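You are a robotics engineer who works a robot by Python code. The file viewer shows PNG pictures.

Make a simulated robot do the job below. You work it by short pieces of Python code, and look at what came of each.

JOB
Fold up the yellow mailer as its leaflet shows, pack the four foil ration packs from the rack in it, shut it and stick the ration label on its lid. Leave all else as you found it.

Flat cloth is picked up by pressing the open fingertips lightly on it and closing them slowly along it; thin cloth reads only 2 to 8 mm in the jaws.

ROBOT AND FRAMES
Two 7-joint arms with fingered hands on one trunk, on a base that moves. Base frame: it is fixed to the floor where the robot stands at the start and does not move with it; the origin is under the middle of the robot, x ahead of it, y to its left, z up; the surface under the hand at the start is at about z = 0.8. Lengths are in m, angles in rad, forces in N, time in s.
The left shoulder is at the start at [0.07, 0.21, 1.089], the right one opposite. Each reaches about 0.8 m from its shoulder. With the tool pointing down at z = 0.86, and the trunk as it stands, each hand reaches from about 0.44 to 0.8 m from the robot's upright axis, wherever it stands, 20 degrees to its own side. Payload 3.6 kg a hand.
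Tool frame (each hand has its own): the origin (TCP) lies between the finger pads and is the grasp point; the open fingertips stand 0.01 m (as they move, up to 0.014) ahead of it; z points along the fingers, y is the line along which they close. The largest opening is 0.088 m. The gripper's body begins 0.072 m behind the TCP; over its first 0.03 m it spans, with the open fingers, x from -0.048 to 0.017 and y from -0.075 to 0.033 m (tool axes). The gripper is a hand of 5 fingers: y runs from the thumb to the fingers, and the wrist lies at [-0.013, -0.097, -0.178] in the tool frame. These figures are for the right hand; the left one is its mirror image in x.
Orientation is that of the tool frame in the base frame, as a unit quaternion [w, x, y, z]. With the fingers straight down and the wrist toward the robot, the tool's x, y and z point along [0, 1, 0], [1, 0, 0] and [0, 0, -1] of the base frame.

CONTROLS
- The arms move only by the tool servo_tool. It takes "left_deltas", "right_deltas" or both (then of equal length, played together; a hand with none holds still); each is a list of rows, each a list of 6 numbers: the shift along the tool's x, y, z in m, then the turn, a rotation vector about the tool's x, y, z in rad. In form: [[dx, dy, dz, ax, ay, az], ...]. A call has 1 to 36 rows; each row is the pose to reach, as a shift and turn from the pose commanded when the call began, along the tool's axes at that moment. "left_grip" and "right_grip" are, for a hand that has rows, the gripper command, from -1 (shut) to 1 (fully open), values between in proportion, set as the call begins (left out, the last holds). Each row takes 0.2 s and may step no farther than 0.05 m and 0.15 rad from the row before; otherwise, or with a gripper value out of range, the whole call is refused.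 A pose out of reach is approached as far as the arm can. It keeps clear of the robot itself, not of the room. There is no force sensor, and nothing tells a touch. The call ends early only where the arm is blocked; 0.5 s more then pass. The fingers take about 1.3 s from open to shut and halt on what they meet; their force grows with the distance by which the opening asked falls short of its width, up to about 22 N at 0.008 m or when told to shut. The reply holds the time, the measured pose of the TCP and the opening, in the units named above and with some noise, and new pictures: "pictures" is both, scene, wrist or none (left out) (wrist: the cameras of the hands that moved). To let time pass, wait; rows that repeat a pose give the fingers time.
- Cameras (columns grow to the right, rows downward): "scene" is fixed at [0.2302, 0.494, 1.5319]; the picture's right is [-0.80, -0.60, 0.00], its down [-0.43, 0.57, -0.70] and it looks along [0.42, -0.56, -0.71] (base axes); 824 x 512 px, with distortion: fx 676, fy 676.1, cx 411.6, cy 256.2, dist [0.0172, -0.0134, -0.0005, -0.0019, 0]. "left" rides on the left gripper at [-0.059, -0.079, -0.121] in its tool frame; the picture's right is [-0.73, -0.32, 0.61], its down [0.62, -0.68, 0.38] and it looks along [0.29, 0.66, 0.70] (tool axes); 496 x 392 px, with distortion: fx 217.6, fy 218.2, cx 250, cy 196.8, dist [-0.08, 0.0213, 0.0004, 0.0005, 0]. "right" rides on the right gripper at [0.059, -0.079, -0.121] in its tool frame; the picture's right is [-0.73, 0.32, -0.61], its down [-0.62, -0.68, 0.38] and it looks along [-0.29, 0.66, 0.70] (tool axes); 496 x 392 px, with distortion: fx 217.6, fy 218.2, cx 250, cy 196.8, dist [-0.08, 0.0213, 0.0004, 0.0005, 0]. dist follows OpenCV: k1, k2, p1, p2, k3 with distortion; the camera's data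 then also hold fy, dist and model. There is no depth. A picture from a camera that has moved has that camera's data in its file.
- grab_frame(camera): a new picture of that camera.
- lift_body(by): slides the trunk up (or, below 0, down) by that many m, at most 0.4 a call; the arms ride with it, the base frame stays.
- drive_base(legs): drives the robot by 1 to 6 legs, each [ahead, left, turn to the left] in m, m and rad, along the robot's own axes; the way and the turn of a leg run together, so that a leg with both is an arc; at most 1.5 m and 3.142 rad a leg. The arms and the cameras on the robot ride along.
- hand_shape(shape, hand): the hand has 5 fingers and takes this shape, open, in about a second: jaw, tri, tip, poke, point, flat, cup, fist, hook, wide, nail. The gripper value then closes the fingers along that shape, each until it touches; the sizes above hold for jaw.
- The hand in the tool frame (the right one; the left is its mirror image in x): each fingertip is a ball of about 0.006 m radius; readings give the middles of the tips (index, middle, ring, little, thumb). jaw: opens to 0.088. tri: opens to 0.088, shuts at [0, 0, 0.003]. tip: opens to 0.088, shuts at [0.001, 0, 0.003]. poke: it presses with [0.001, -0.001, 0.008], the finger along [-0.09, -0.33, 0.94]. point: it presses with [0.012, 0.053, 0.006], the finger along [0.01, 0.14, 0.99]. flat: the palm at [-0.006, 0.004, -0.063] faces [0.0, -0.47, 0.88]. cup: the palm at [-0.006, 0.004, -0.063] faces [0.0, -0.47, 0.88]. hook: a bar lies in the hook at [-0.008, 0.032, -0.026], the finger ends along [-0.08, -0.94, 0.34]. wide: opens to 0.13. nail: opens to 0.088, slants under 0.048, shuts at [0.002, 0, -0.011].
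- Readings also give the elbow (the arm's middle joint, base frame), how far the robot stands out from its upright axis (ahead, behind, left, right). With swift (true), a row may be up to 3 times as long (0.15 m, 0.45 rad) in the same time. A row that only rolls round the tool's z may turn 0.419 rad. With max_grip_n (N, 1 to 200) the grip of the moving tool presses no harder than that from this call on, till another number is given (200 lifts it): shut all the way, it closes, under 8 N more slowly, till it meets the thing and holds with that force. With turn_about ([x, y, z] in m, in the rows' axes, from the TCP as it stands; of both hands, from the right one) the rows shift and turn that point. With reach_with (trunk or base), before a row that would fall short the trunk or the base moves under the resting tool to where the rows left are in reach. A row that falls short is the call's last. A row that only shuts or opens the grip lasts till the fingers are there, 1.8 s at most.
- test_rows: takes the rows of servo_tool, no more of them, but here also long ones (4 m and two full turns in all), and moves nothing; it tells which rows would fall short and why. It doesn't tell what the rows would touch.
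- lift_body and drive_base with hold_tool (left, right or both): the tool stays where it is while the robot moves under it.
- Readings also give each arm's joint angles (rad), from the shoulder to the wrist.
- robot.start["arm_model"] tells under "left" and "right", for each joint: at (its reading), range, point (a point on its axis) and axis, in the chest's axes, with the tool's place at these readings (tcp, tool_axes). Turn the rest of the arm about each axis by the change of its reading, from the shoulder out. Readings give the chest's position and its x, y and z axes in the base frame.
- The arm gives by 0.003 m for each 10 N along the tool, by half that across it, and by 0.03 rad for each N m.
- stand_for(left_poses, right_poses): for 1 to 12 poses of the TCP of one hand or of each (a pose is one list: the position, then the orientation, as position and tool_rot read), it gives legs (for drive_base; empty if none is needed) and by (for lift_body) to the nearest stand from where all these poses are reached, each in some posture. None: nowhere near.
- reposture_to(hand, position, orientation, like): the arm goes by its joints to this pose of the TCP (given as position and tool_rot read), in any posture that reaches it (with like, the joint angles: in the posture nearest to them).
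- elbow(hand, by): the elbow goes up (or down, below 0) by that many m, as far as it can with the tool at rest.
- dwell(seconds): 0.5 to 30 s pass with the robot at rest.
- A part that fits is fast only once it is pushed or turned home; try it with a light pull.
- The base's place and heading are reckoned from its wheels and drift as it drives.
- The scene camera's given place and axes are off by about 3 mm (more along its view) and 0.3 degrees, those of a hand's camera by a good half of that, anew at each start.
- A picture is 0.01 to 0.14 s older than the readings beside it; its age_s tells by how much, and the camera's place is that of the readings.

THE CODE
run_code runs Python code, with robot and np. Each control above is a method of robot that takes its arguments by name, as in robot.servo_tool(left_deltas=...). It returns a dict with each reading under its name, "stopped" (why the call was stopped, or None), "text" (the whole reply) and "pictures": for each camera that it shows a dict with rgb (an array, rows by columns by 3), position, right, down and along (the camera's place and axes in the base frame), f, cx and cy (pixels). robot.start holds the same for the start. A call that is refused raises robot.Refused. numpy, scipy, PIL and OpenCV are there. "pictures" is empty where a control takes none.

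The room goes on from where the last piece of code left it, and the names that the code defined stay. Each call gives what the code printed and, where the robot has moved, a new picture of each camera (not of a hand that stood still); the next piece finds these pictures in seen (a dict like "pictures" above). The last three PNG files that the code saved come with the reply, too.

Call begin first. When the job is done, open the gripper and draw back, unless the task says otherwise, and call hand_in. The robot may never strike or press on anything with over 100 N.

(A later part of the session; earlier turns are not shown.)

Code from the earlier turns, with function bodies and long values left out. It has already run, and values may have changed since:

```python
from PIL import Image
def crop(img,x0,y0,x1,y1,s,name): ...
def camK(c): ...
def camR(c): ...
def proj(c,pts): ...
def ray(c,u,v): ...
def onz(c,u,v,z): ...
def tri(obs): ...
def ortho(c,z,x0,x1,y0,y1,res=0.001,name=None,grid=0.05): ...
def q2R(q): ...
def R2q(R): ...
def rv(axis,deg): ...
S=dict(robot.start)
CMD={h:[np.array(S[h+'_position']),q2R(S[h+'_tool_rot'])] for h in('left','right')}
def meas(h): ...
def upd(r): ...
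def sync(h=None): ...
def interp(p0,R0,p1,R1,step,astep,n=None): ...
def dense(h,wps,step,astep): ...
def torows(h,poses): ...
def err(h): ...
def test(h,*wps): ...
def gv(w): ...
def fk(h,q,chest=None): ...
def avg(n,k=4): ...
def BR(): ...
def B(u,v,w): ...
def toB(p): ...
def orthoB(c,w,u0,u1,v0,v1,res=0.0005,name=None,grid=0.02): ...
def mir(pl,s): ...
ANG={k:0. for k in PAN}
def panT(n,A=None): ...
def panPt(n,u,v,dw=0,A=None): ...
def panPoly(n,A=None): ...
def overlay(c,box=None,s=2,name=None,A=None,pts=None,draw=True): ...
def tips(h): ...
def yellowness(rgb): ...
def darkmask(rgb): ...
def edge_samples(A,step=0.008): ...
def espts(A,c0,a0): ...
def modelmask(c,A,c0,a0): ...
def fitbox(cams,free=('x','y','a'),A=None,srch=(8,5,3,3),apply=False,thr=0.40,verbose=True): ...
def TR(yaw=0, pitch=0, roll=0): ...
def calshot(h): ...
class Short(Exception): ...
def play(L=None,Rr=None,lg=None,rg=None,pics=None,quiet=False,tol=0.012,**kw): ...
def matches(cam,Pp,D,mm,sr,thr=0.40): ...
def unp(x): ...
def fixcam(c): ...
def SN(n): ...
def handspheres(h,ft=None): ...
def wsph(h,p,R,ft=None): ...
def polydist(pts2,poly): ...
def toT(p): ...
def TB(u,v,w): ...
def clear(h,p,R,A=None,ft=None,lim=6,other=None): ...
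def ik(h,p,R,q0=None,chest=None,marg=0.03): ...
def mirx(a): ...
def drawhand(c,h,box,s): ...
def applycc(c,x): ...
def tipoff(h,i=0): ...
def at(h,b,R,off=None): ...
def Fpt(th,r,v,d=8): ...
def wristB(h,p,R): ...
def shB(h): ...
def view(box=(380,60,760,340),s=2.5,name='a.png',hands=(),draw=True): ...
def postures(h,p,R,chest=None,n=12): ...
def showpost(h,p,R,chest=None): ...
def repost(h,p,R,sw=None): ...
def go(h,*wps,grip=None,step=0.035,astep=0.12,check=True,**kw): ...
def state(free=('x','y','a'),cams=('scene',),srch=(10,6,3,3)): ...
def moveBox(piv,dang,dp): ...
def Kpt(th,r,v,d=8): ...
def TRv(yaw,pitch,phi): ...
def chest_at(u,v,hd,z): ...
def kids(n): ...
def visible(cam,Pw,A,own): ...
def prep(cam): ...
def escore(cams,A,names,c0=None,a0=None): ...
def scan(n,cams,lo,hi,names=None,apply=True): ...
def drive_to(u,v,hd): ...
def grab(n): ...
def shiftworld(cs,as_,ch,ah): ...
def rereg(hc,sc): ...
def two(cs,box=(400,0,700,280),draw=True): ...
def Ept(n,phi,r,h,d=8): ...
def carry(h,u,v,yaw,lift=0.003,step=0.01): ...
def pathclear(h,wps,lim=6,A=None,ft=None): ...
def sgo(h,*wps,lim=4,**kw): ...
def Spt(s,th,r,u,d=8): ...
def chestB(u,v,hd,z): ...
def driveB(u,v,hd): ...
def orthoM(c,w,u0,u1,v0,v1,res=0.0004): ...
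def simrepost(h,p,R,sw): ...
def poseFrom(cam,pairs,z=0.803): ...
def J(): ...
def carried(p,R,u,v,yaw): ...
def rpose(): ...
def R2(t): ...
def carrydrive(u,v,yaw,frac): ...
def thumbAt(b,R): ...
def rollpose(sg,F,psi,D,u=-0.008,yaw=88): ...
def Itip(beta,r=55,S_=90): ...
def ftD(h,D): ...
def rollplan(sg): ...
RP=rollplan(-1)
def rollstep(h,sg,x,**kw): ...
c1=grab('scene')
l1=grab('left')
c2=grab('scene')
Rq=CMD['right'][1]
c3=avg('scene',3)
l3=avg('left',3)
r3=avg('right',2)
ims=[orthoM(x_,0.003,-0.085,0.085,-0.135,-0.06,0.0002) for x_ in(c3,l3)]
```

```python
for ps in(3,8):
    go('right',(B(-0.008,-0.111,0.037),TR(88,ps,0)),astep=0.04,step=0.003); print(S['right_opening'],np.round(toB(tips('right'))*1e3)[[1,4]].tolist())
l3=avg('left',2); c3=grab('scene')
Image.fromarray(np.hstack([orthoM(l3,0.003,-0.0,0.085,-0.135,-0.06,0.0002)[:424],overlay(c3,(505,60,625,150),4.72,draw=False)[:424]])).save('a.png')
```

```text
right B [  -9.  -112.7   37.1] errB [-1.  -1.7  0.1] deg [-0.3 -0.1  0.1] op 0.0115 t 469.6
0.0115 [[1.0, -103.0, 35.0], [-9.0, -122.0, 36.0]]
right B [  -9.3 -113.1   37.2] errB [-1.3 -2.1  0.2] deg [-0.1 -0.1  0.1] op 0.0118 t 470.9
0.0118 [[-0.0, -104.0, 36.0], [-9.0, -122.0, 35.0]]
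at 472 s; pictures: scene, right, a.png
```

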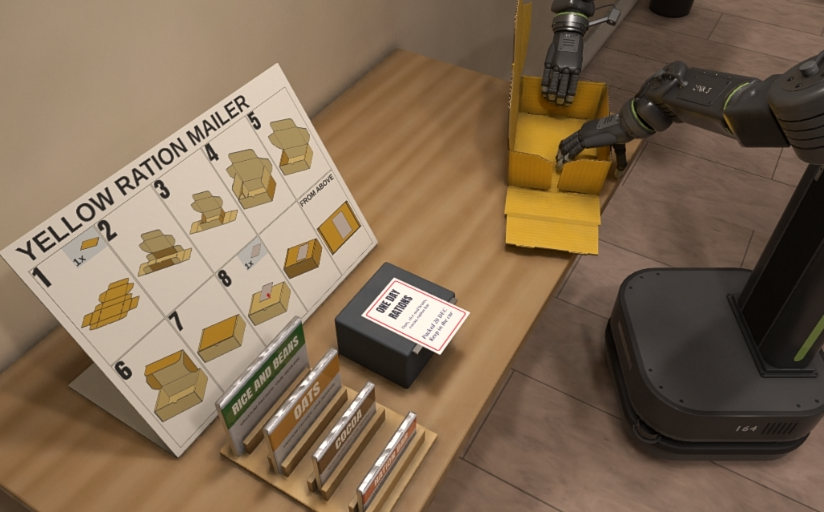

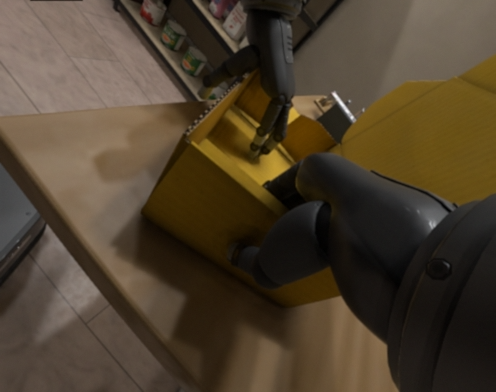

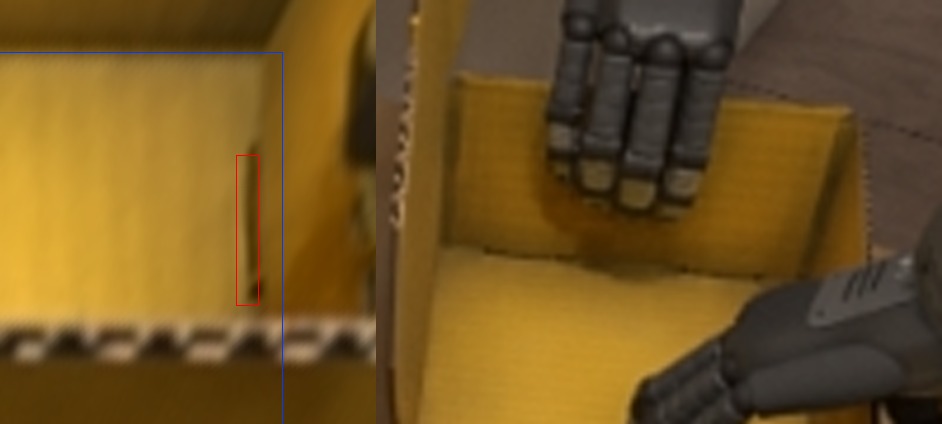

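```python
go('right',(B(-0.008,-0.1125,0.036),TR(88,-4,0)),astep=0.04,step=0.003)
go('right',(B(-0.008,-0.1125,0.036),TR(88,0,0)),grip=gv(0.02))
go('right',(None,None),grip=gv(0.05))
upd(robot.dwell(seconds=1))
l3=avg('left',2); c3=grab('scene'); r3=grab('right')
Image.fromarray(np.hstack([orthoM(l3,0.003,-0.0,0.085,-0.135,-0.06,0.0002)[:424],overlay(c3,(505,60,625,150),4.72,draw=False)[:424],overlay(r3,(120,110,332,322),2,draw=False)])).save('a.png')
```

```text
right B [  -9.1 -113.2   37.4] errB [-1.1 -0.7  1.4] deg [0.  0.1 0. ] op 0.0085 t 475.6
right B [  -9.  -112.4   37.5] errB [-1.   0.1  1.5] deg [ 0.1  0.2 -0.1] op 0.0198 t 477.4
right B [  -9.  -112.4   37.5] errB [-1.   0.1  1.5] deg [ 0.1  0.2 -0.1] op 0.0491 t 478.6
at 481 s; pictures: scene, right, a.png
```

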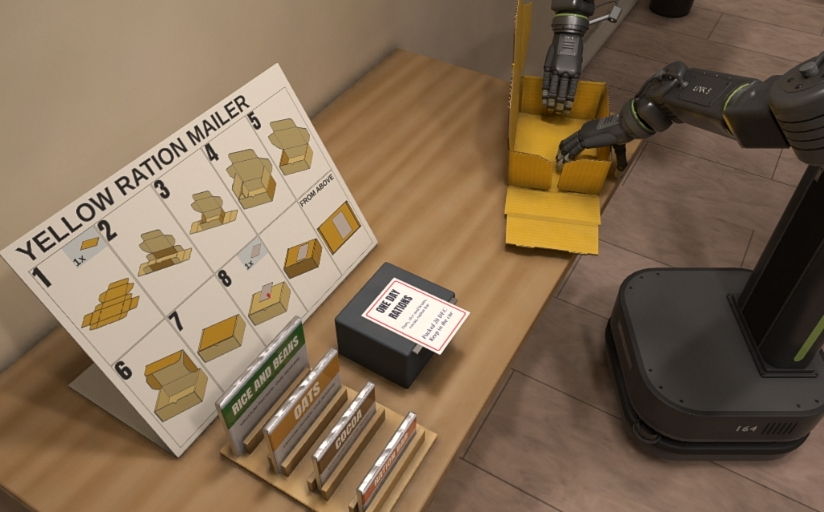

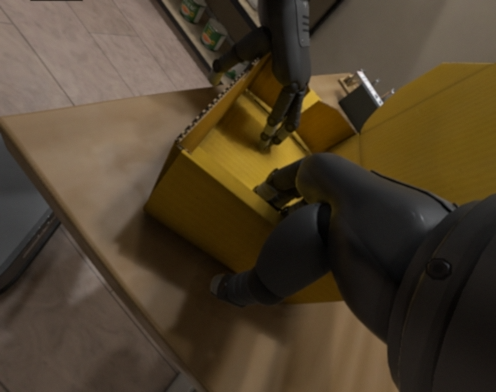

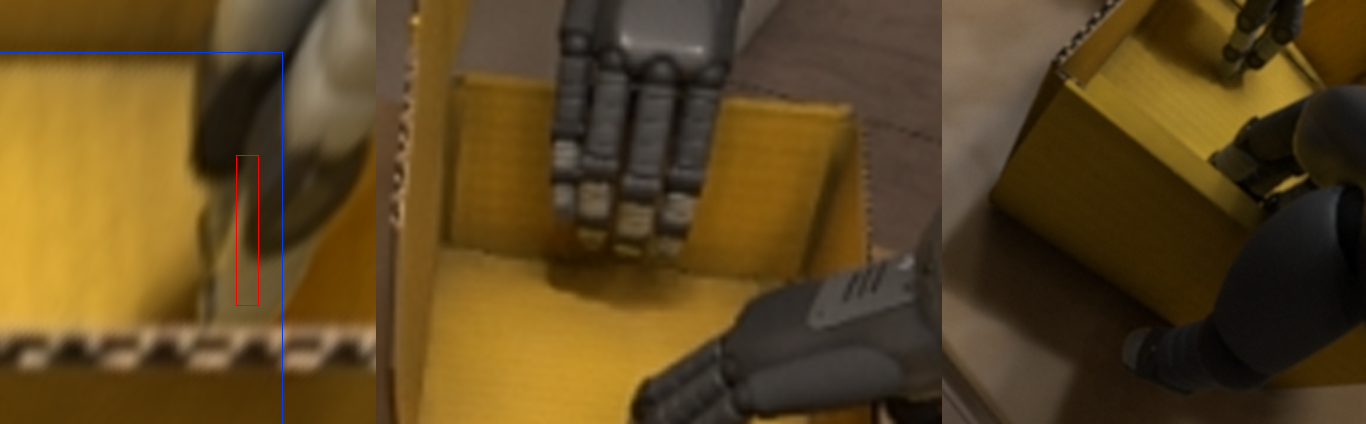

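```python
ANG.update(SR=90,PR=90,IR=90,eFR=90,eKR=90)
go('right',(B(-0.008,-0.1125,0.125),TR(88,0,0)),step=0.02)
sgo('right',(B(-0.06,-0.19,0.16),TR(55,5,0)))
p,R=CMD['left']; go('left',(B(-0.066,0.047,0.018),R),(B(-0.078,0.047,0.03),R),(B(-0.08,0.047,0.125),R),step=0.01)
upd(robot.dwell(seconds=1)); J()
cs=[avg('scene',2),avg('left',2),avg('right',2)]
ANG['F']=84; fitbox(cs[1:],('x','y','a','F','K','lid','SL'),apply=True,srch=(8,5,3,3)); scan('F',cs,70,95,kids('F'))
Image.fromarray(np.hstack([overlay(cs[0],(470,30,670,270),2.6,draw=False)[:620],overlay(cs[1],(130,20,496,330),2,draw=False)])).save('a.png')
```

```text
right B [  -8.4 -113.5  124.6] errB [-0.4 -1.  -0.4] deg [ 0.1 -0.1 -0.1] op 0.0492 t 484.3
right B [ -59.8 -189.7  160.3] errB [0.2 0.3 0.3] deg [0.1 0.  0.1] op 0.0492 t 486.2
left B [-79.9  46.9 124.3] errB [ 0.1 -0.1 -0.7] deg [-0.  -0.1 -0. ] op 0.0872 t 490.6
qL [1.377, 0.778, -1.899, 2.25, 0.538, -1.096, 1.347] qR [0.44, 1.155, -0.796, 2.368, 0.88, -0.92, 0.305]
fit {'x': 2.6, 'y': -2.0, 'a': 0.3, 'F': 82.2, 'K': 89.2, 'lid': -6.2, 'SL': 6.2} n [98, 90] med 0.55
scan F [(np.float64(83.0), 22.27)]
at 492 s; pictures: scene, right, left, a.png
```

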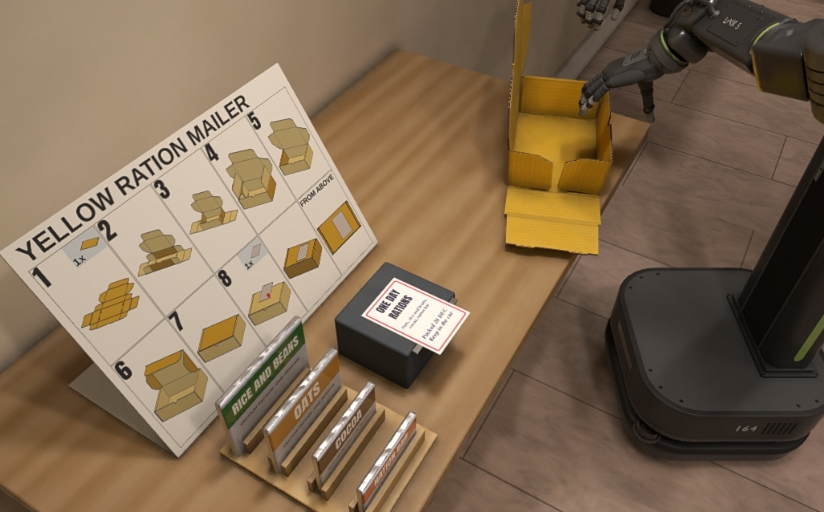

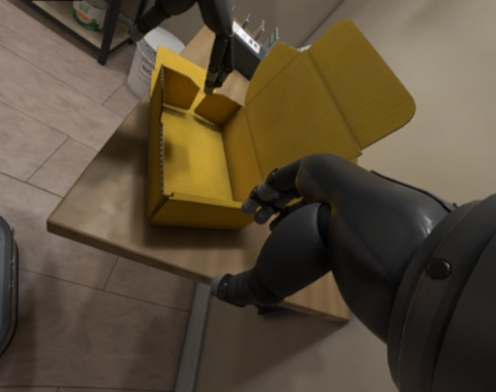

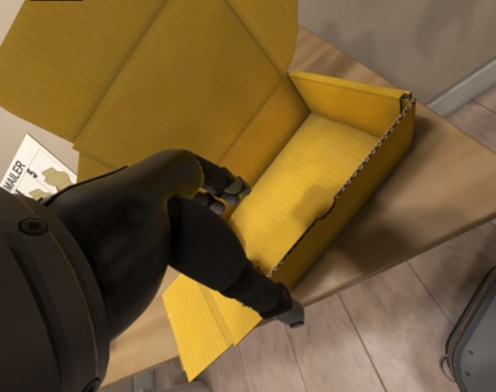

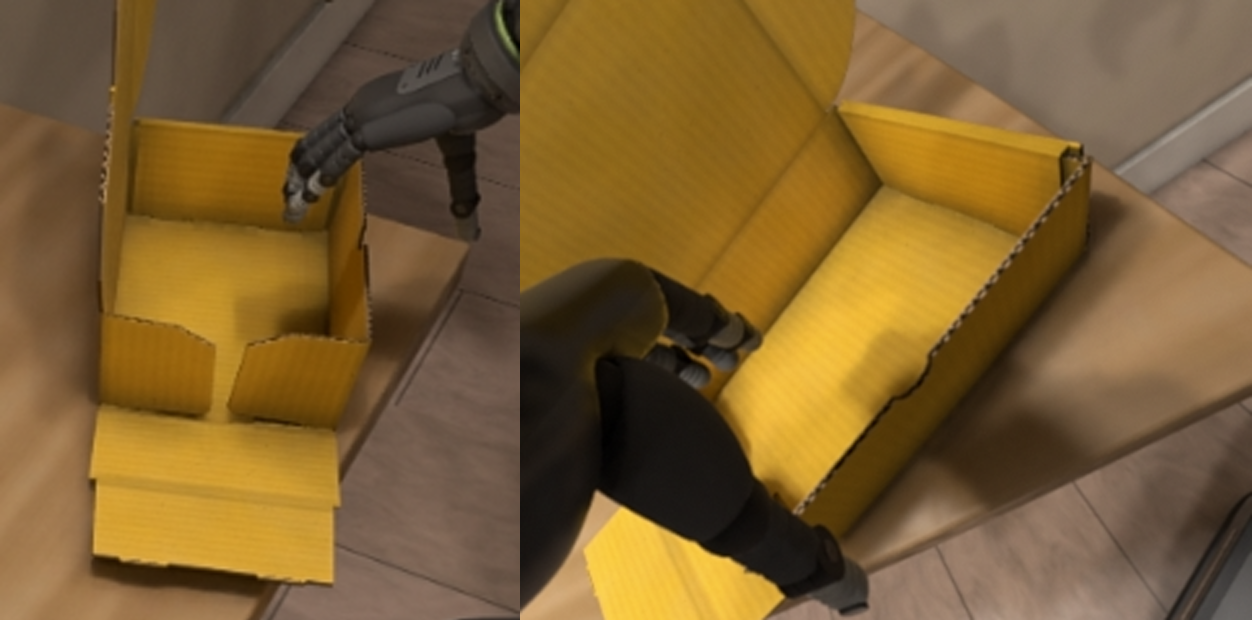

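```python
ANG.update(K=86,lid=-2)
driveB(-0.47,0.09,-10)
print(toB(meas('left')[0]),toB(meas('right')[0])); J()
cs=[avg('scene',2),avg('left',2),avg('right',2)]
fitbox(cs[1:2],srch=(12,8,5,3,3));fitbox(cs[2:],srch=(12,8,5,3,3)); fitbox(cs[1:],('x','y','a','K','lid'),srch=(12,8,5,3,3))
Image.fromarray(np.hstack([overlay(c,s=1.6) for c in cs[1:]])).save('a.png')
```

```text
None [0.1582, -0.5846, 0.301] [-0.4635 -0.2143  0.4483]
[-0.0488  0.0988  0.1229] [-0.1079 -0.1292  0.1597]
qL [1.377, 0.778, -1.899, 2.25, 0.538, -1.096, 1.347] qR [0.44, 1.155, -0.796, 2.368, 0.88, -0.92, 0.305]
fit {'x': -3.6, 'y': 4.1, 'a': -0.1} n [88] med 0.34
fit {'x': 1.2, 'y': 9.1, 'a': 1.9} n [101] med 1.21
fit {'x': -3.5, 'y': 4.5, 'a': 0.1, 'K': 88.5, 'lid': -6.9} n [88, 91] med 0.59
at 495 s; pictures: scene, right, left, a.png
```

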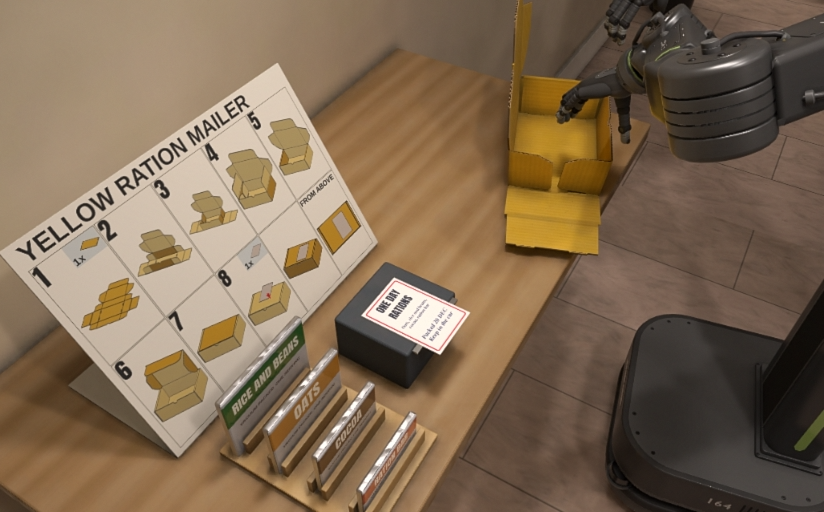

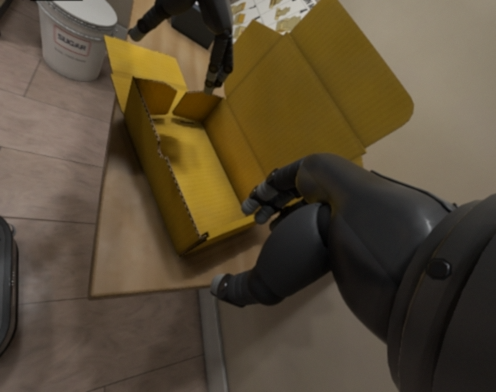

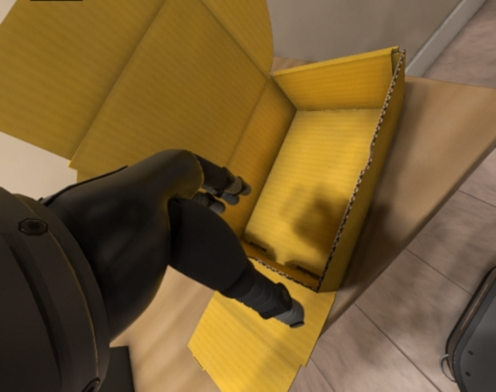

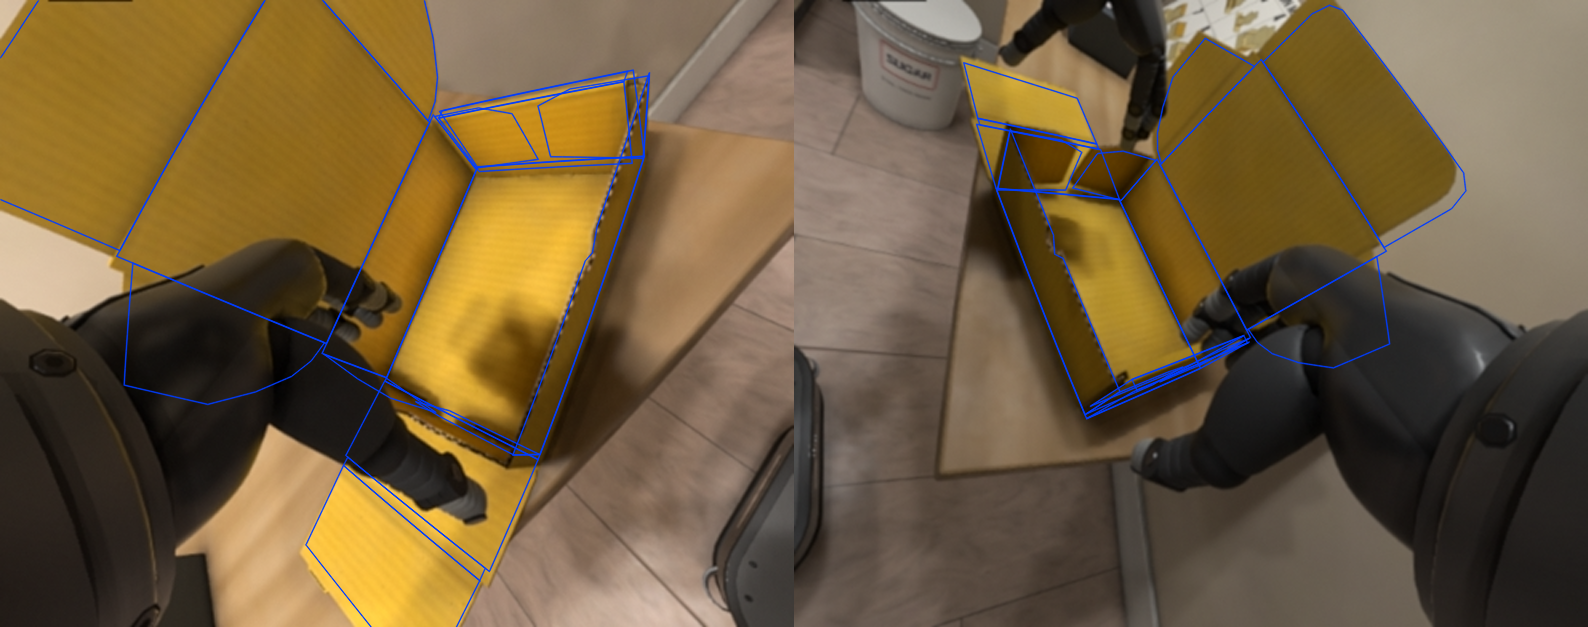

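```python
ANG.update(K=88.5,lid=-6.5); rereg(cs[1:],cs[0])
sgo('left',(B(-0.01,0.16,0.125),TR(-50,8,0)),(B(-0.02,0.26,0.11),TR(-60,25,0)))
upd(robot.hand_shape(shape='point',hand='left'))
holdR=(B(-0.063,-0.040,0.004),TR(15,-2,0))
sgo('right',(B(-0.07,-0.045,0.125),holdR[1]),grip=1)
print(pathclear('right',[(B(-0.066,-0.04,0.02),holdR[1])],3))
go('right',(B(-0.068,-0.04,0.06),holdR[1]),(B(-0.063,-0.04,0.02),holdR[1]),step=0.015); go('right',holdR,step=0.005)
print(np.round(toB(tips('right'))*1e3)); J()
o_=tipoff('left')
plL=[((-75,315,60),(-50,42,0),dict(SL=6)),((-78,305,-6),(-45,45,0),dict(SL=6)),((-52,260,-4),(-45,45,0),dict(SL=6)),
    (Spt(1,14,140,-48),(-50,45,0),dict(SL=9,PL=3,IL=3)),(Spt(1,27,135,-38),(-62,45,0),dict(SL=18,PL=9,IL=9)),
    (Spt(1,42,105,-22),(-72,45,0),dict(SL=36,PL=9,IL=9)),(Spt(1,58,72,-12),(-80,42,0),dict(SL=58)),(Spt(1,72,60,-6),(-82,38,0),dict(SL=72)),(Spt(1,91,58,-4),(-82,34,0),dict(SL=90))]
wp=[at('left',b,TRv(*o),o_) for b,o,a in plL]
for w,x_ in zip(wp,plL): print(np.round(x_[0]),clear('left',*w,A=dict(ANG,**x_[2]),lim=12))
print(test('left',*wp)[:200])
cs=[grab('scene'),grab('left')]; two(cs,(440,0,700,290))
```

```text
fit {'x': -0.8, 'y': 2.2, 'a': -0.4} n [101] med 0.63
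fit {'x': -3.4, 'y': 4.5, 'a': 0.1} n [87, 91] med 0.67
left B [-20.7 260.2 111.4] errB [-0.7  0.2  1.4] deg [-0.2  0.3 -0.3] op 0.0872 t 497.3
right B [-70.9 -43.9 123.8] errB [-0.9  1.1 -1.2] deg [-0.1 -0.1 -0.1] op 0.0861 t 501.0
{}
right B [-65.2 -38.   21.4] errB [-2.2  2.   1.4] deg [-0.1 -0.1 -0.1] op 0.0861 t 503.1
right B [-64.9 -38.7  11.9] errB [-1.9  1.3  7.9] deg [ 0.9 -1.4 -0.1] op 0.0845 t 504.3
[[ -19.  -22.   10.]
 [ -15.  -35.   10.]
 [ -11.  -48.   12.]
 [ -12.  -61.   26.]
 [-115.  -51.   11.]]
qL [1.11, 1.445, -1.848, 2.021, 0.297, 0.183, 0.766] qR [0.578, 0.642, -1.293, 1.939, 0.225, -1.072, 0.922]
[-75 315  60] {}
[-78 305  -6] {}
[-52 260  -4] {'IL/f0': -2, 'table/tip0': 11}
[-48. 254.  28.] {'IL/f0': -8, 'IL/tip0': -6, 'IL/tip4': 7}
[-38. 240.  56.] {'IL/f0': -6, 'IL/tip0': -3}
[-22. 200.  66.] {'IL/f0': -2, 'IL/tip0': -2}
[-12. 161.  58.] {'SL/f0': 2, 'SL/tip0': 0, 'PL/f0': 1, 'PL/tip0': 1, 'IL/f0': 2, 'IL/tip0': 5}
[ -6. 143.  56.] {'SL/f0': 2, 'SL/tip0': 0, 'PL/f0': 5, 'PL/tip0': 9, 'IL/f0': 8}
[ -4. 123.  60.] {'eFL/f0': 8, 'eFL/tip0': 5, 'eKL/f0': 7, 'eKL/tip0': 4, 'SL/f0': 3, 'SL/tip0': -1, 'PL/f0': 7, 'PL/tip0': 10}
every row is in reach
left fingertips at the last pose, as now bent (base frame): [[0.556, -0.343, 0.86], [0.529, -0.27, 0.867], [0.537, -0.259, 0.87], [0.545, -0.252, 0.873], [0.534, -0.316, 0.864]]
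at 504 s; pictures: scene, right, left, a.png
```

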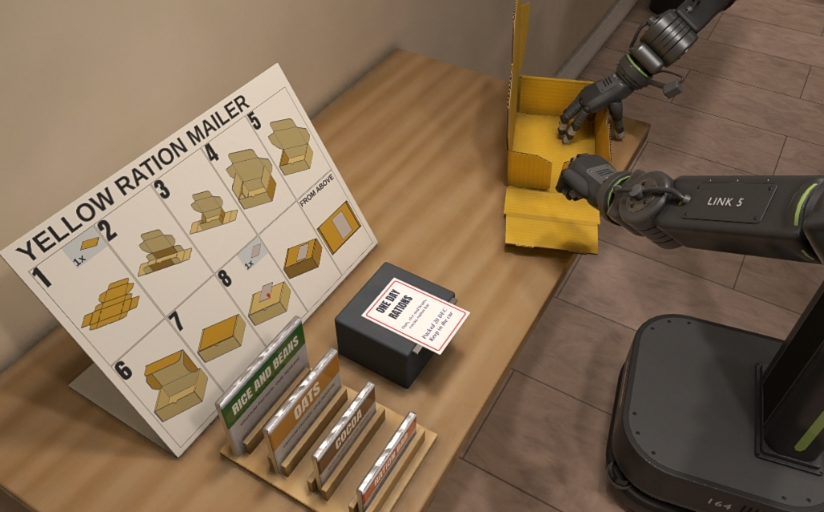

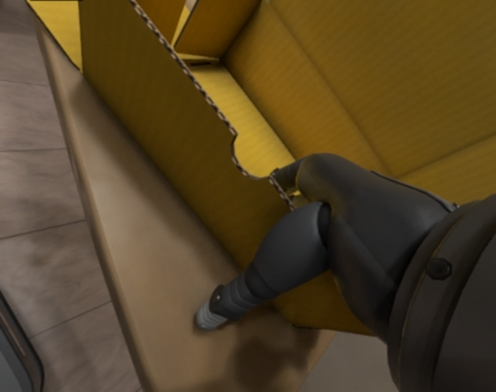

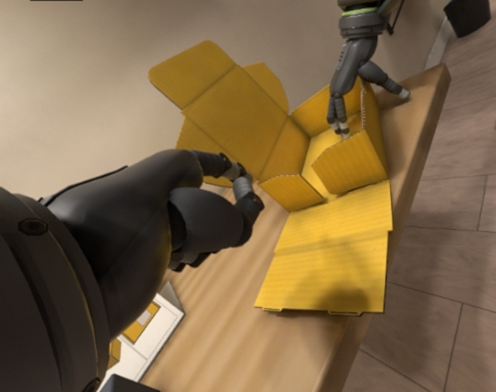

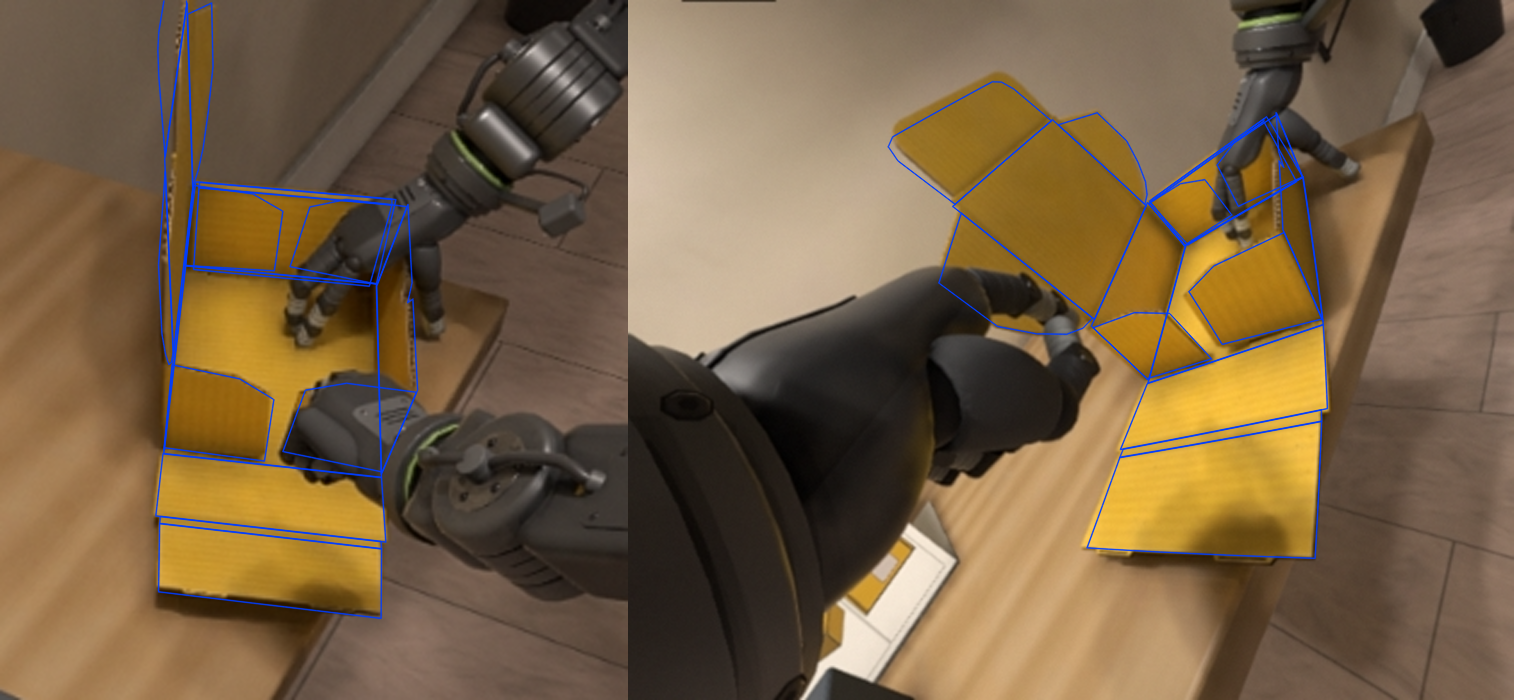

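```python
ANG['lid']=-3
sgo('left',*wp[:2],step=0.025)
go('left',wp[2],step=0.012)
go('left',*wp[3:7],step=0.01,astep=0.06)
ANG['SL']=58; c1=grab('scene')
go('left',*wp[7:],step=0.008,astep=0.06)
im=overlay(c1,(460,20,680,290),2.5); ANG['SL']=89; c2=grab('scene'); print(err('right'))
im2=overlay(c2,(460,20,680,290),2.5)
go('left',wp[7],at('left',Spt(1,50,62,-10),TRv(-78,40,0),o_),at('left',(-25,255,65),TRv(-72,38,0),o_),at('left',(-25,275,125),TRv(-72,35,0),o_),step=0.015)
cs=[grab('scene'),grab('left')]; scan('SL',cs,35,70,kids('SL')); J()
Image.fromarray(np.hstack([im,im2,overlay(cs[0],(460,20,680,290),2.5)])).save('a.png')
```

```text
left B [-97.8 340.6 -40.6] errB [-1.8  1.1  3.3] deg [-0.  -0.1 -0.3] op 0.0806 t 506.7
left B [-69.7 295.7 -39.4] errB [0.4 1.1 2.5] deg [ 0.2 -0.1 -0. ] op 0.0806 t 509.4
left B [ -7.5 203.8  23.6] errB [-0.2  1.8  1.2] deg [ 0.1 -0.2 -0.2] op 0.0002 t 513.9
left B [  1.9 170.6  30.6] errB [0.4 2.2 1.1] deg [-0.1 -0.2 -0.1] op 0.0805 t 516.1
(array([-0.0004,  0.0012,  0.0078]), array([ 1.0332, -1.6045, -0.1209]))
left B [-25.4 320.9  95.8] errB [1.8 1.2 1.7] deg [ 0.  -0.1 -0.2] op 0.0 t 520.9
scan SL [(np.float64(42.0), 14.4), (np.float64(35.0), 11.8), (np.float64(55.0), 11.06)]
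qL [1.004, 1.419, -1.841, 1.662, 0.218, 0.782, 0.714] qR [0.574, 0.644, -1.293, 1.937, 0.216, -1.063, 0.925]
at 521 s; pictures: scene, right, left, a.png
```

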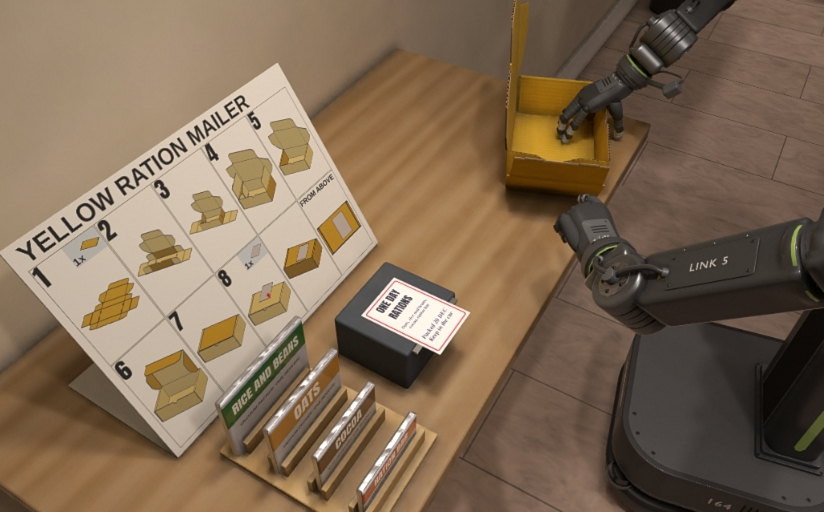

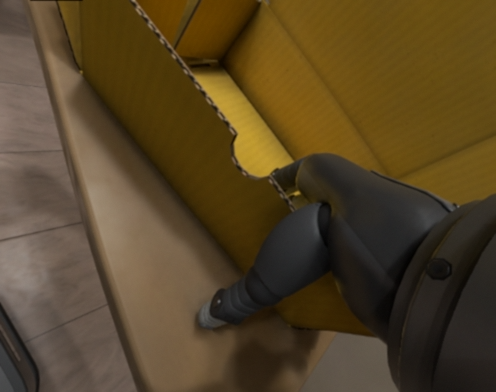

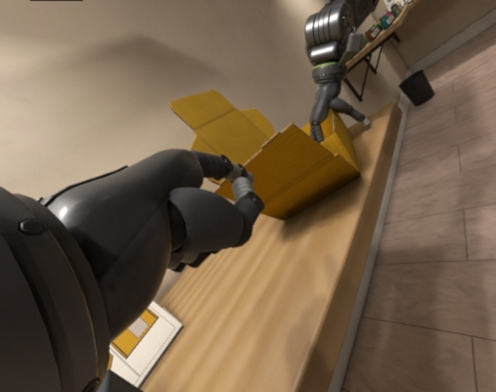

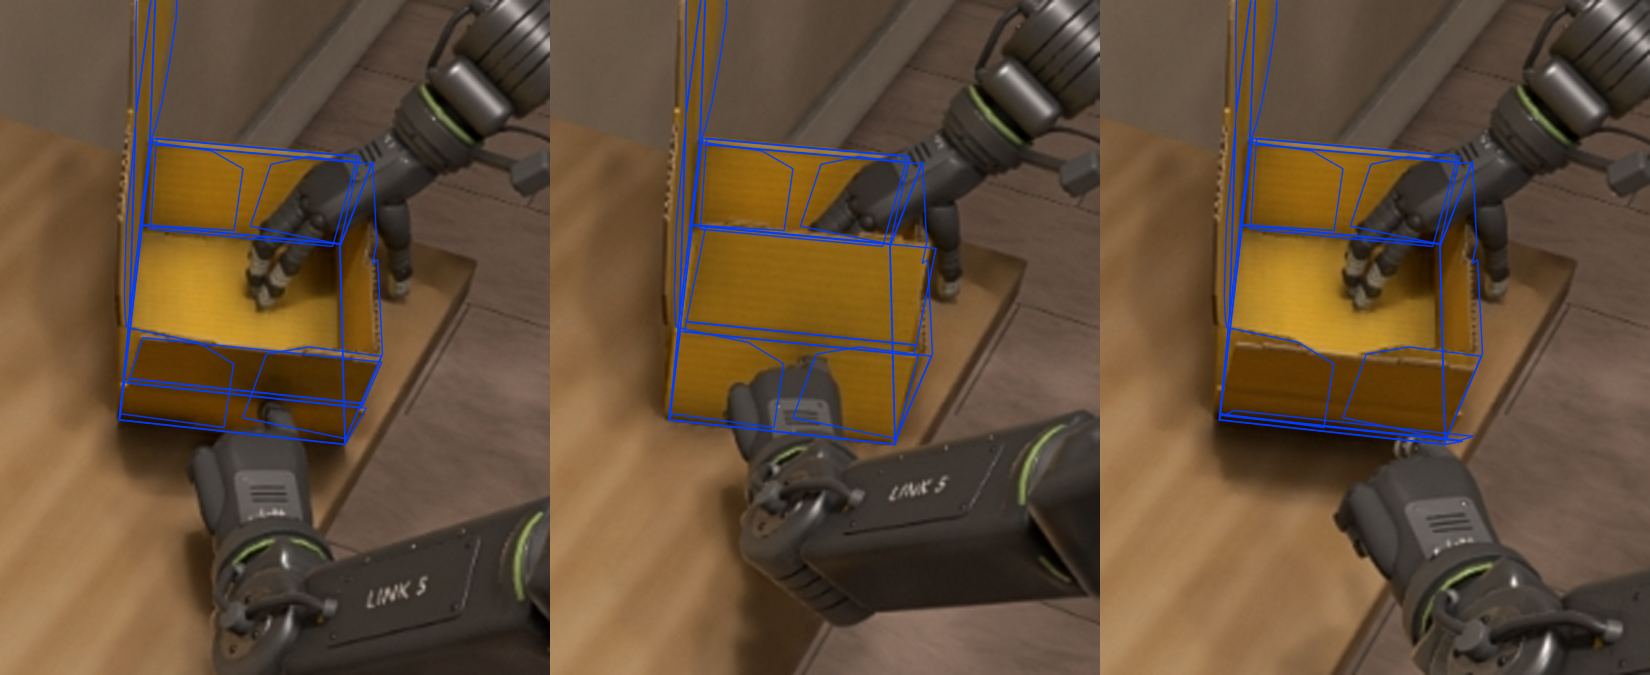

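```python
ANG['SL']=56; ANG['lid']=-5
upd(robot.hand_shape(shape='jaw',hand='left'))
pre=rollpose(1,np.array([-110,110]),55,100)
for F,psi,D,S_,be in RP[1:]:
    o={k:v for k,v in clear('left',*rollpose(1,F,psi,D),A=dict(ANG,SL=S_,PL=be/2,IL=be/2),ft=ftD('left',D),lim=8).items() if not k.startswith(('IL','SL','PL','eFL','eKL'))}
    if o: print(be,o)
t=test('left',pre,*[rollpose(1,*x[:3]) for x in RP[1:]]); print(t[:200])
assert t.startswith('every')
sgo('left',pre,grip=1,step=0.02)
go('left',rollpose(1,Itip(3,55,57),55,100),*[rollpose(1,*x[:3]) for x in RP[1:5]],step=0.01)
c1=grab('scene')
for x in RP[5:9]: rollstep('left',1,x)
ANG.update(SL=89,PL=48,IL=48)
c2=grab('scene'); r2=grab('left')
Image.fromarray(np.hstack([overlay(c1,(480,30,650,230),3.2,draw=False),overlay(c2,(480,30,650,230),3.2,draw=False),overlay(r2,(150,0,470,320),2)])).save('a.png')
```

```text
every row is in reach
left fingertips at the last pose, as now bent (base frame): [[0.579, -0.404, 0.827], [0.592, -0.398, 0.826], [0.604, -0.392, 0.829], [0.614, -0.382, 0.844], [0.536, -0.315, 0.832
left B [ -7.2 260.2  70.5] errB [0.8 3.  0. ] deg [-0.4  0.1 -0.1] op 0.0828 t 526.3
left B [ -7.1 116.   91.4] errB [0.9 0.6 1.8] deg [-0.4  0.   0.1] op 0.0827 t 530.8
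60 op 0.0799 want 82 err [1.5 1.2 1. ] [-0.5  0.  -0.1] mid [  3.  76. 118.] th [ -8. 129.  42.]
72 op 0.0769 want 78 err [1.3 0.9 1.8] [-0.1 -0.1  0.2] mid [  5.  67. 111.] th [ -8. 130.  43.]
84 op 0.072 want 74 err [0.  0.9 1.7] [-0.4 -0.1  0.2] mid [  2.  63. 100.] th [ -9. 128.  44.]
96 op 0.0708 want 69 err [1.5 0.5 1.6] [ 0.1 -0.2  0.2] mid [ 4. 59. 87.] th [ -8. 128.  42.]
at 536 s; pictures: scene, left, a.png
```

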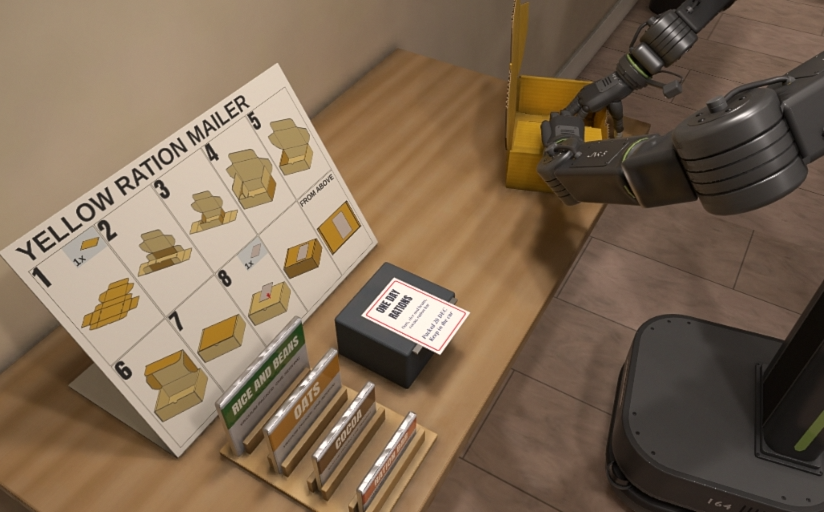

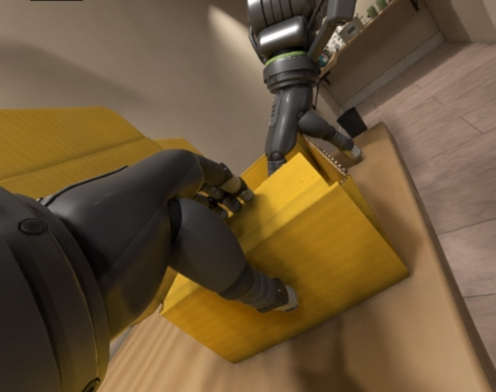

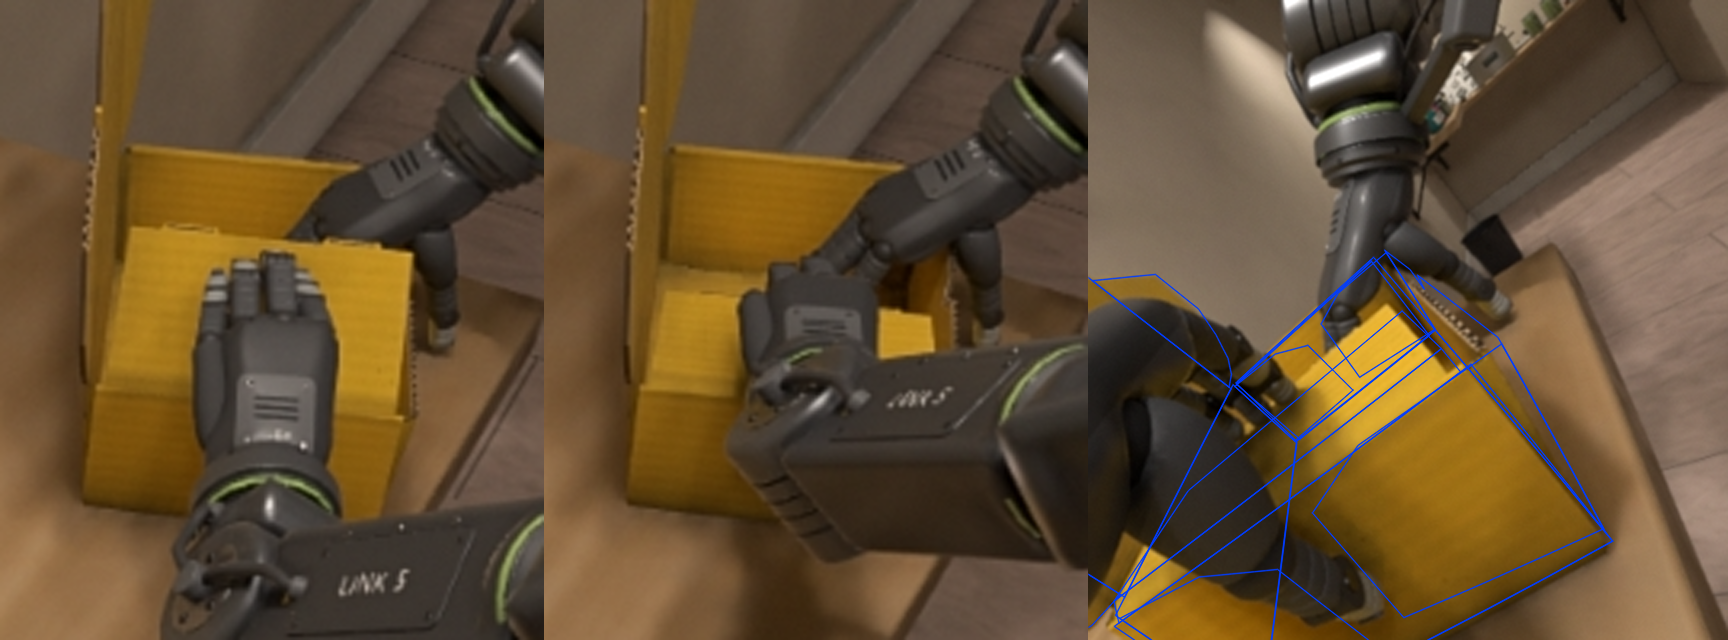

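```python
for x in RP[9:15]: rollstep('left',1,(x[0]+[2.5,0],)+x[1:])
rollstep('left',1,(np.array([34,33]),0,43,89,160))
rollstep('left',1,(np.array([28,33]),0,37,89,166))
c2=grab('scene'); r2=grab('right'); l2=grab('left')
Image.fromarray(np.hstack([overlay(r2,(60,0,260,160),4,draw=False),overlay(l2,(150,30,470,350),2,draw=False)])).save('a.png')
```

```text
108 op 0.0686 want 64 err [0.3 0.8 1.9] [-0.   0.2  0.2] mid [ 3. 56. 75.] th [ -9. 123.  43.]
119 op 0.0578 want 58 err [0.5 0.5 2.1] [0. 0. 0.] mid [ 3. 58. 64.] th [ -9. 124.  42.]
129 op 0.0513 want 53 err [-0.7  1.   1.6] [-0.1  0.1 -0.1] mid [ 1. 64. 54.] th [ -9. 123.  40.]
138 op 0.0423 want 47 err [0.2 1.1 1.3] [0.1 0.2 0.1] mid [ 2. 69. 44.] th [ -9. 121.  38.]
146 op 0.0425 want 42 err [-0.6 -0.8  1.9] [ 0.   0.  -0.1] mid [ 1. 69. 39.] th [-10. 124.  35.]
153 op 0.0335 want 37 err [-1.3  0.8  1. ] [ 0. -0. -0.] mid [ 0. 78. 34.] th [ -9. 123.  33.]
160 op 0.0299 want 30 err [0.9 0.5 0.1] [-0.2  0.2 -0. ] mid [ 3. 83. 32.] th [ -7. 123.  34.]
166 op 0.0247 want 24 err [ 0.6  1.  -0.8] [-0.2  0.2 -0. ] mid [ 2. 91. 32.] th [ -8. 123.  33.]
at 548 s; pictures: scene, left, a.png
```

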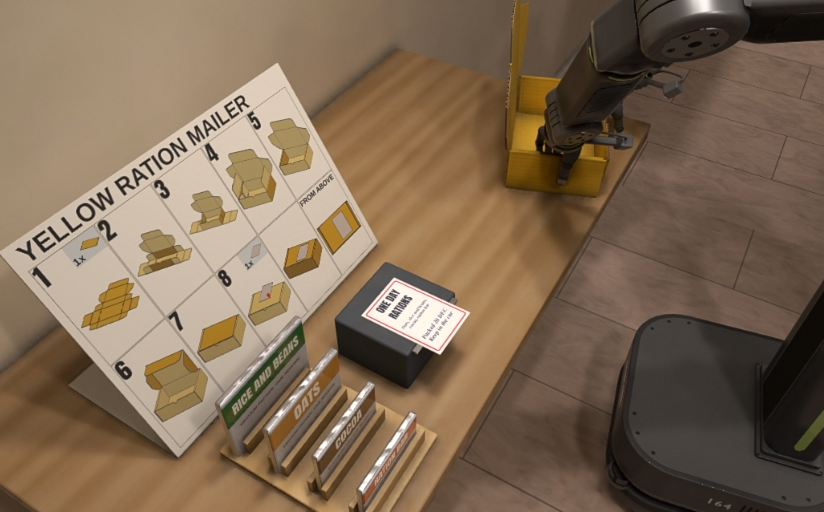

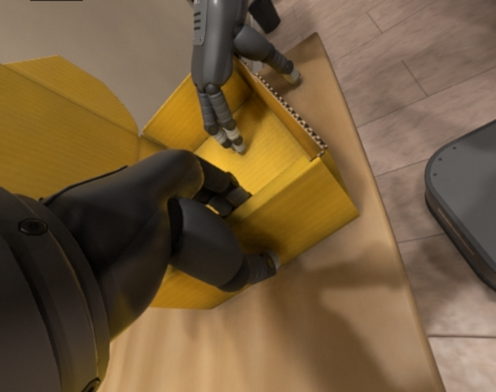

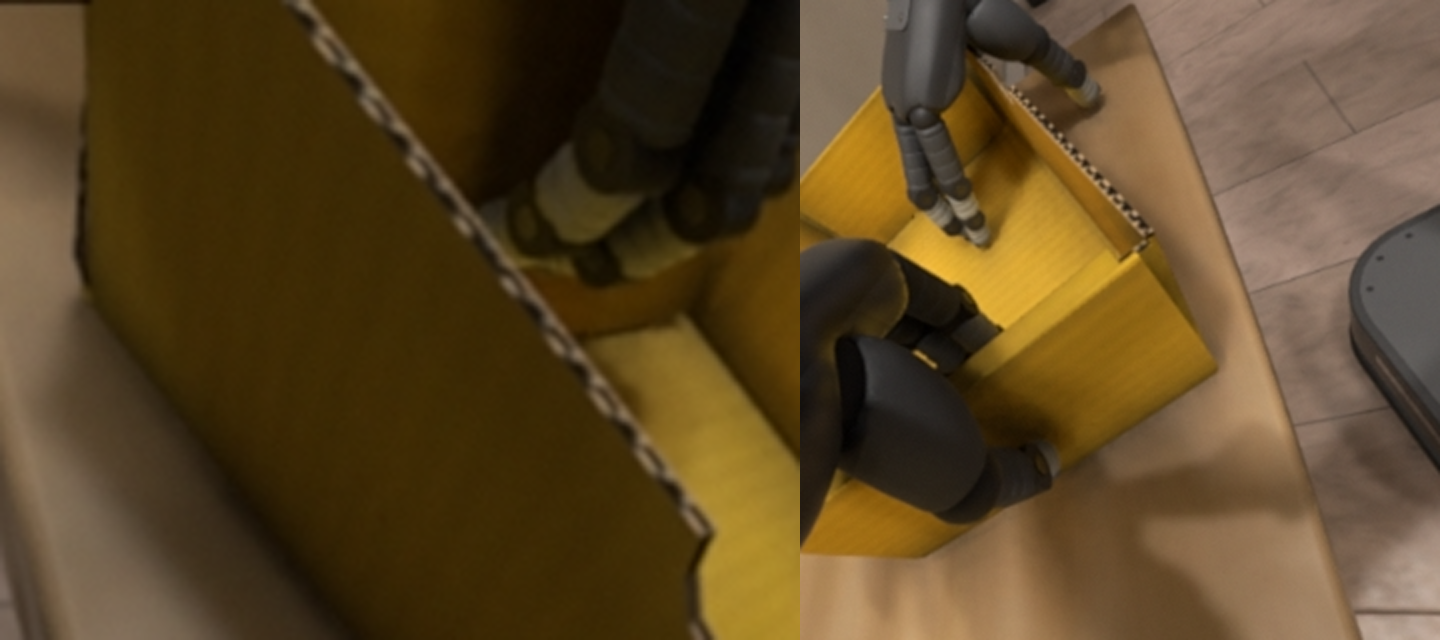

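```python
go('left',(B(-0.008,0.109,0.035),TR(-88,0,0)),grip=-1,step=0.003); print(S['left_opening'])
for ps in(4,8):
    go('left',(B(-0.008,0.111,0.037),TR(-88,ps,0)),astep=0.04,step=0.003); print(S['left_opening'],np.round(toB(tips('left'))*1e3)[[1,4]].tolist())
r3=avg('right',2); l3=grab('left')
Image.fromarray(np.hstack([orthoM(r3,0.003,-0.0,0.085,0.06,0.135,0.0002)[:424],overlay(r3,(120,0,270,106),4,draw=False)[:424],overlay(l3,(180,110,392,322),2,draw=False)])).save('a.png')
```

```text
left B [ -8.6 110.2  35.7] errB [-0.6  1.2  0.7] deg [-0.3  0.1 -0. ] op 0.018 t 551.1
0.018
left B [ -7.2 111.7  35.7] errB [ 0.8  0.7 -1.3] deg [ 0.1  0.5 -0.1] op 0.0159 t 552.3
0.0159 [[3.0, 98.0, 33.0], [-7.0, 123.0, 34.0]]
left B [ -8.2 112.3  37.2] errB [-0.2  1.3  0.2] deg [0.2 0.2 0. ] op 0.0157 t 553.3
0.0157 [[1.0, 100.0, 37.0], [-8.0, 123.0, 35.0]]
at 554 s; pictures: scene, left, a.png
```

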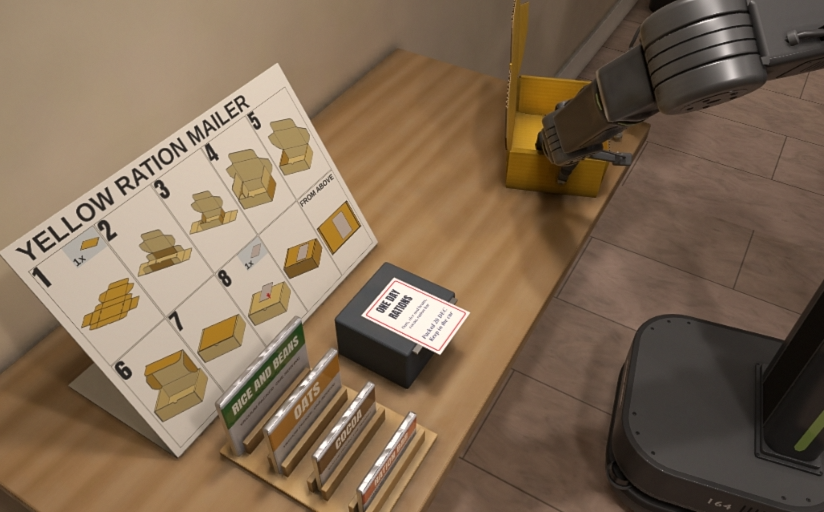

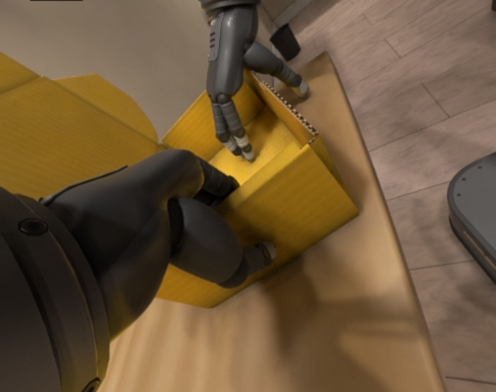

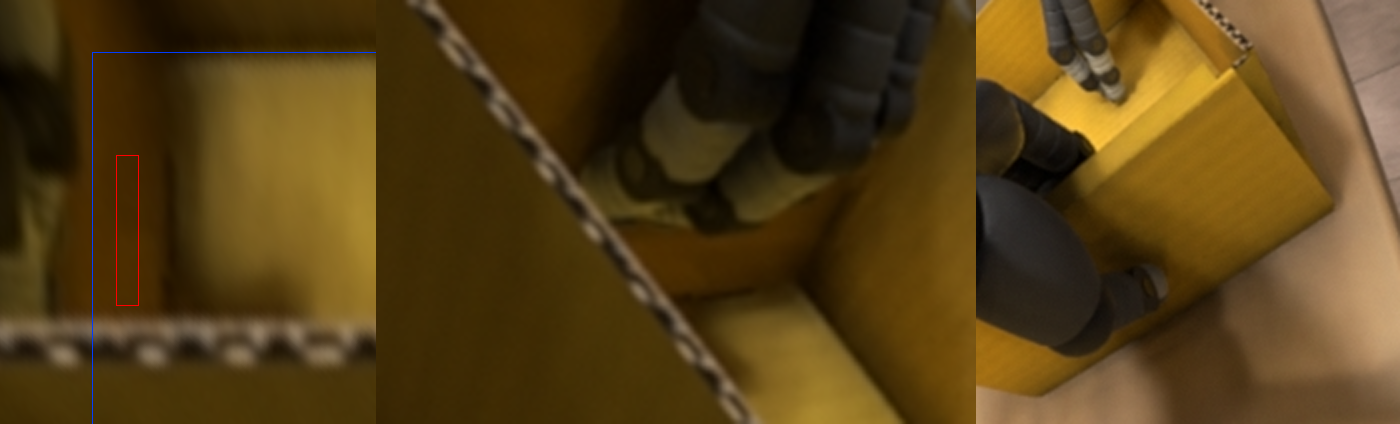

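```python
def rock(ps,v=0.112,w=0.037,grip=None):
    go('left',(B(-0.008,v,w),TR(-88,ps,0)),astep=0.04,step=0.003,grip=grip,quiet=True); e=err('left'); print(ps,S['left_opening'],np.round(toB(tips('left'))*1e3)[[0,1,2,4]].tolist(),np.round(e[0]@BR()*1e3,1),np.round(e[1],1)); return S['left_opening']
for a in [(13,),(0,),(6,0.115)]:
    if rock(*a)<0.0122: break
else:
    rock(0,0.111,0.034,gv(0.024)); rock(-3,0.111,0.033); rock(-3,0.112,0.033,-1); rock(4,0.112,0.035)
r3=avg('right',2)
Image.fromarray(np.hstack([orthoM(r3,0.003,-0.0,0.085,0.06,0.135,0.0002)[:424],overlay(r3,(120,0,270,106),4,draw=False)[:424]])).save('a.png')
```

```text
13 0.0078 [[-13.0, 106.0, 38.0], [2.0, 104.0, 38.0], [14.0, 104.0, 41.0], [-8.0, 123.0, 35.0]] [0.2 1.8 1.3] [ 0.1  0.3 -0.3]
at 558 s; pictures: scene, left, a.png
```

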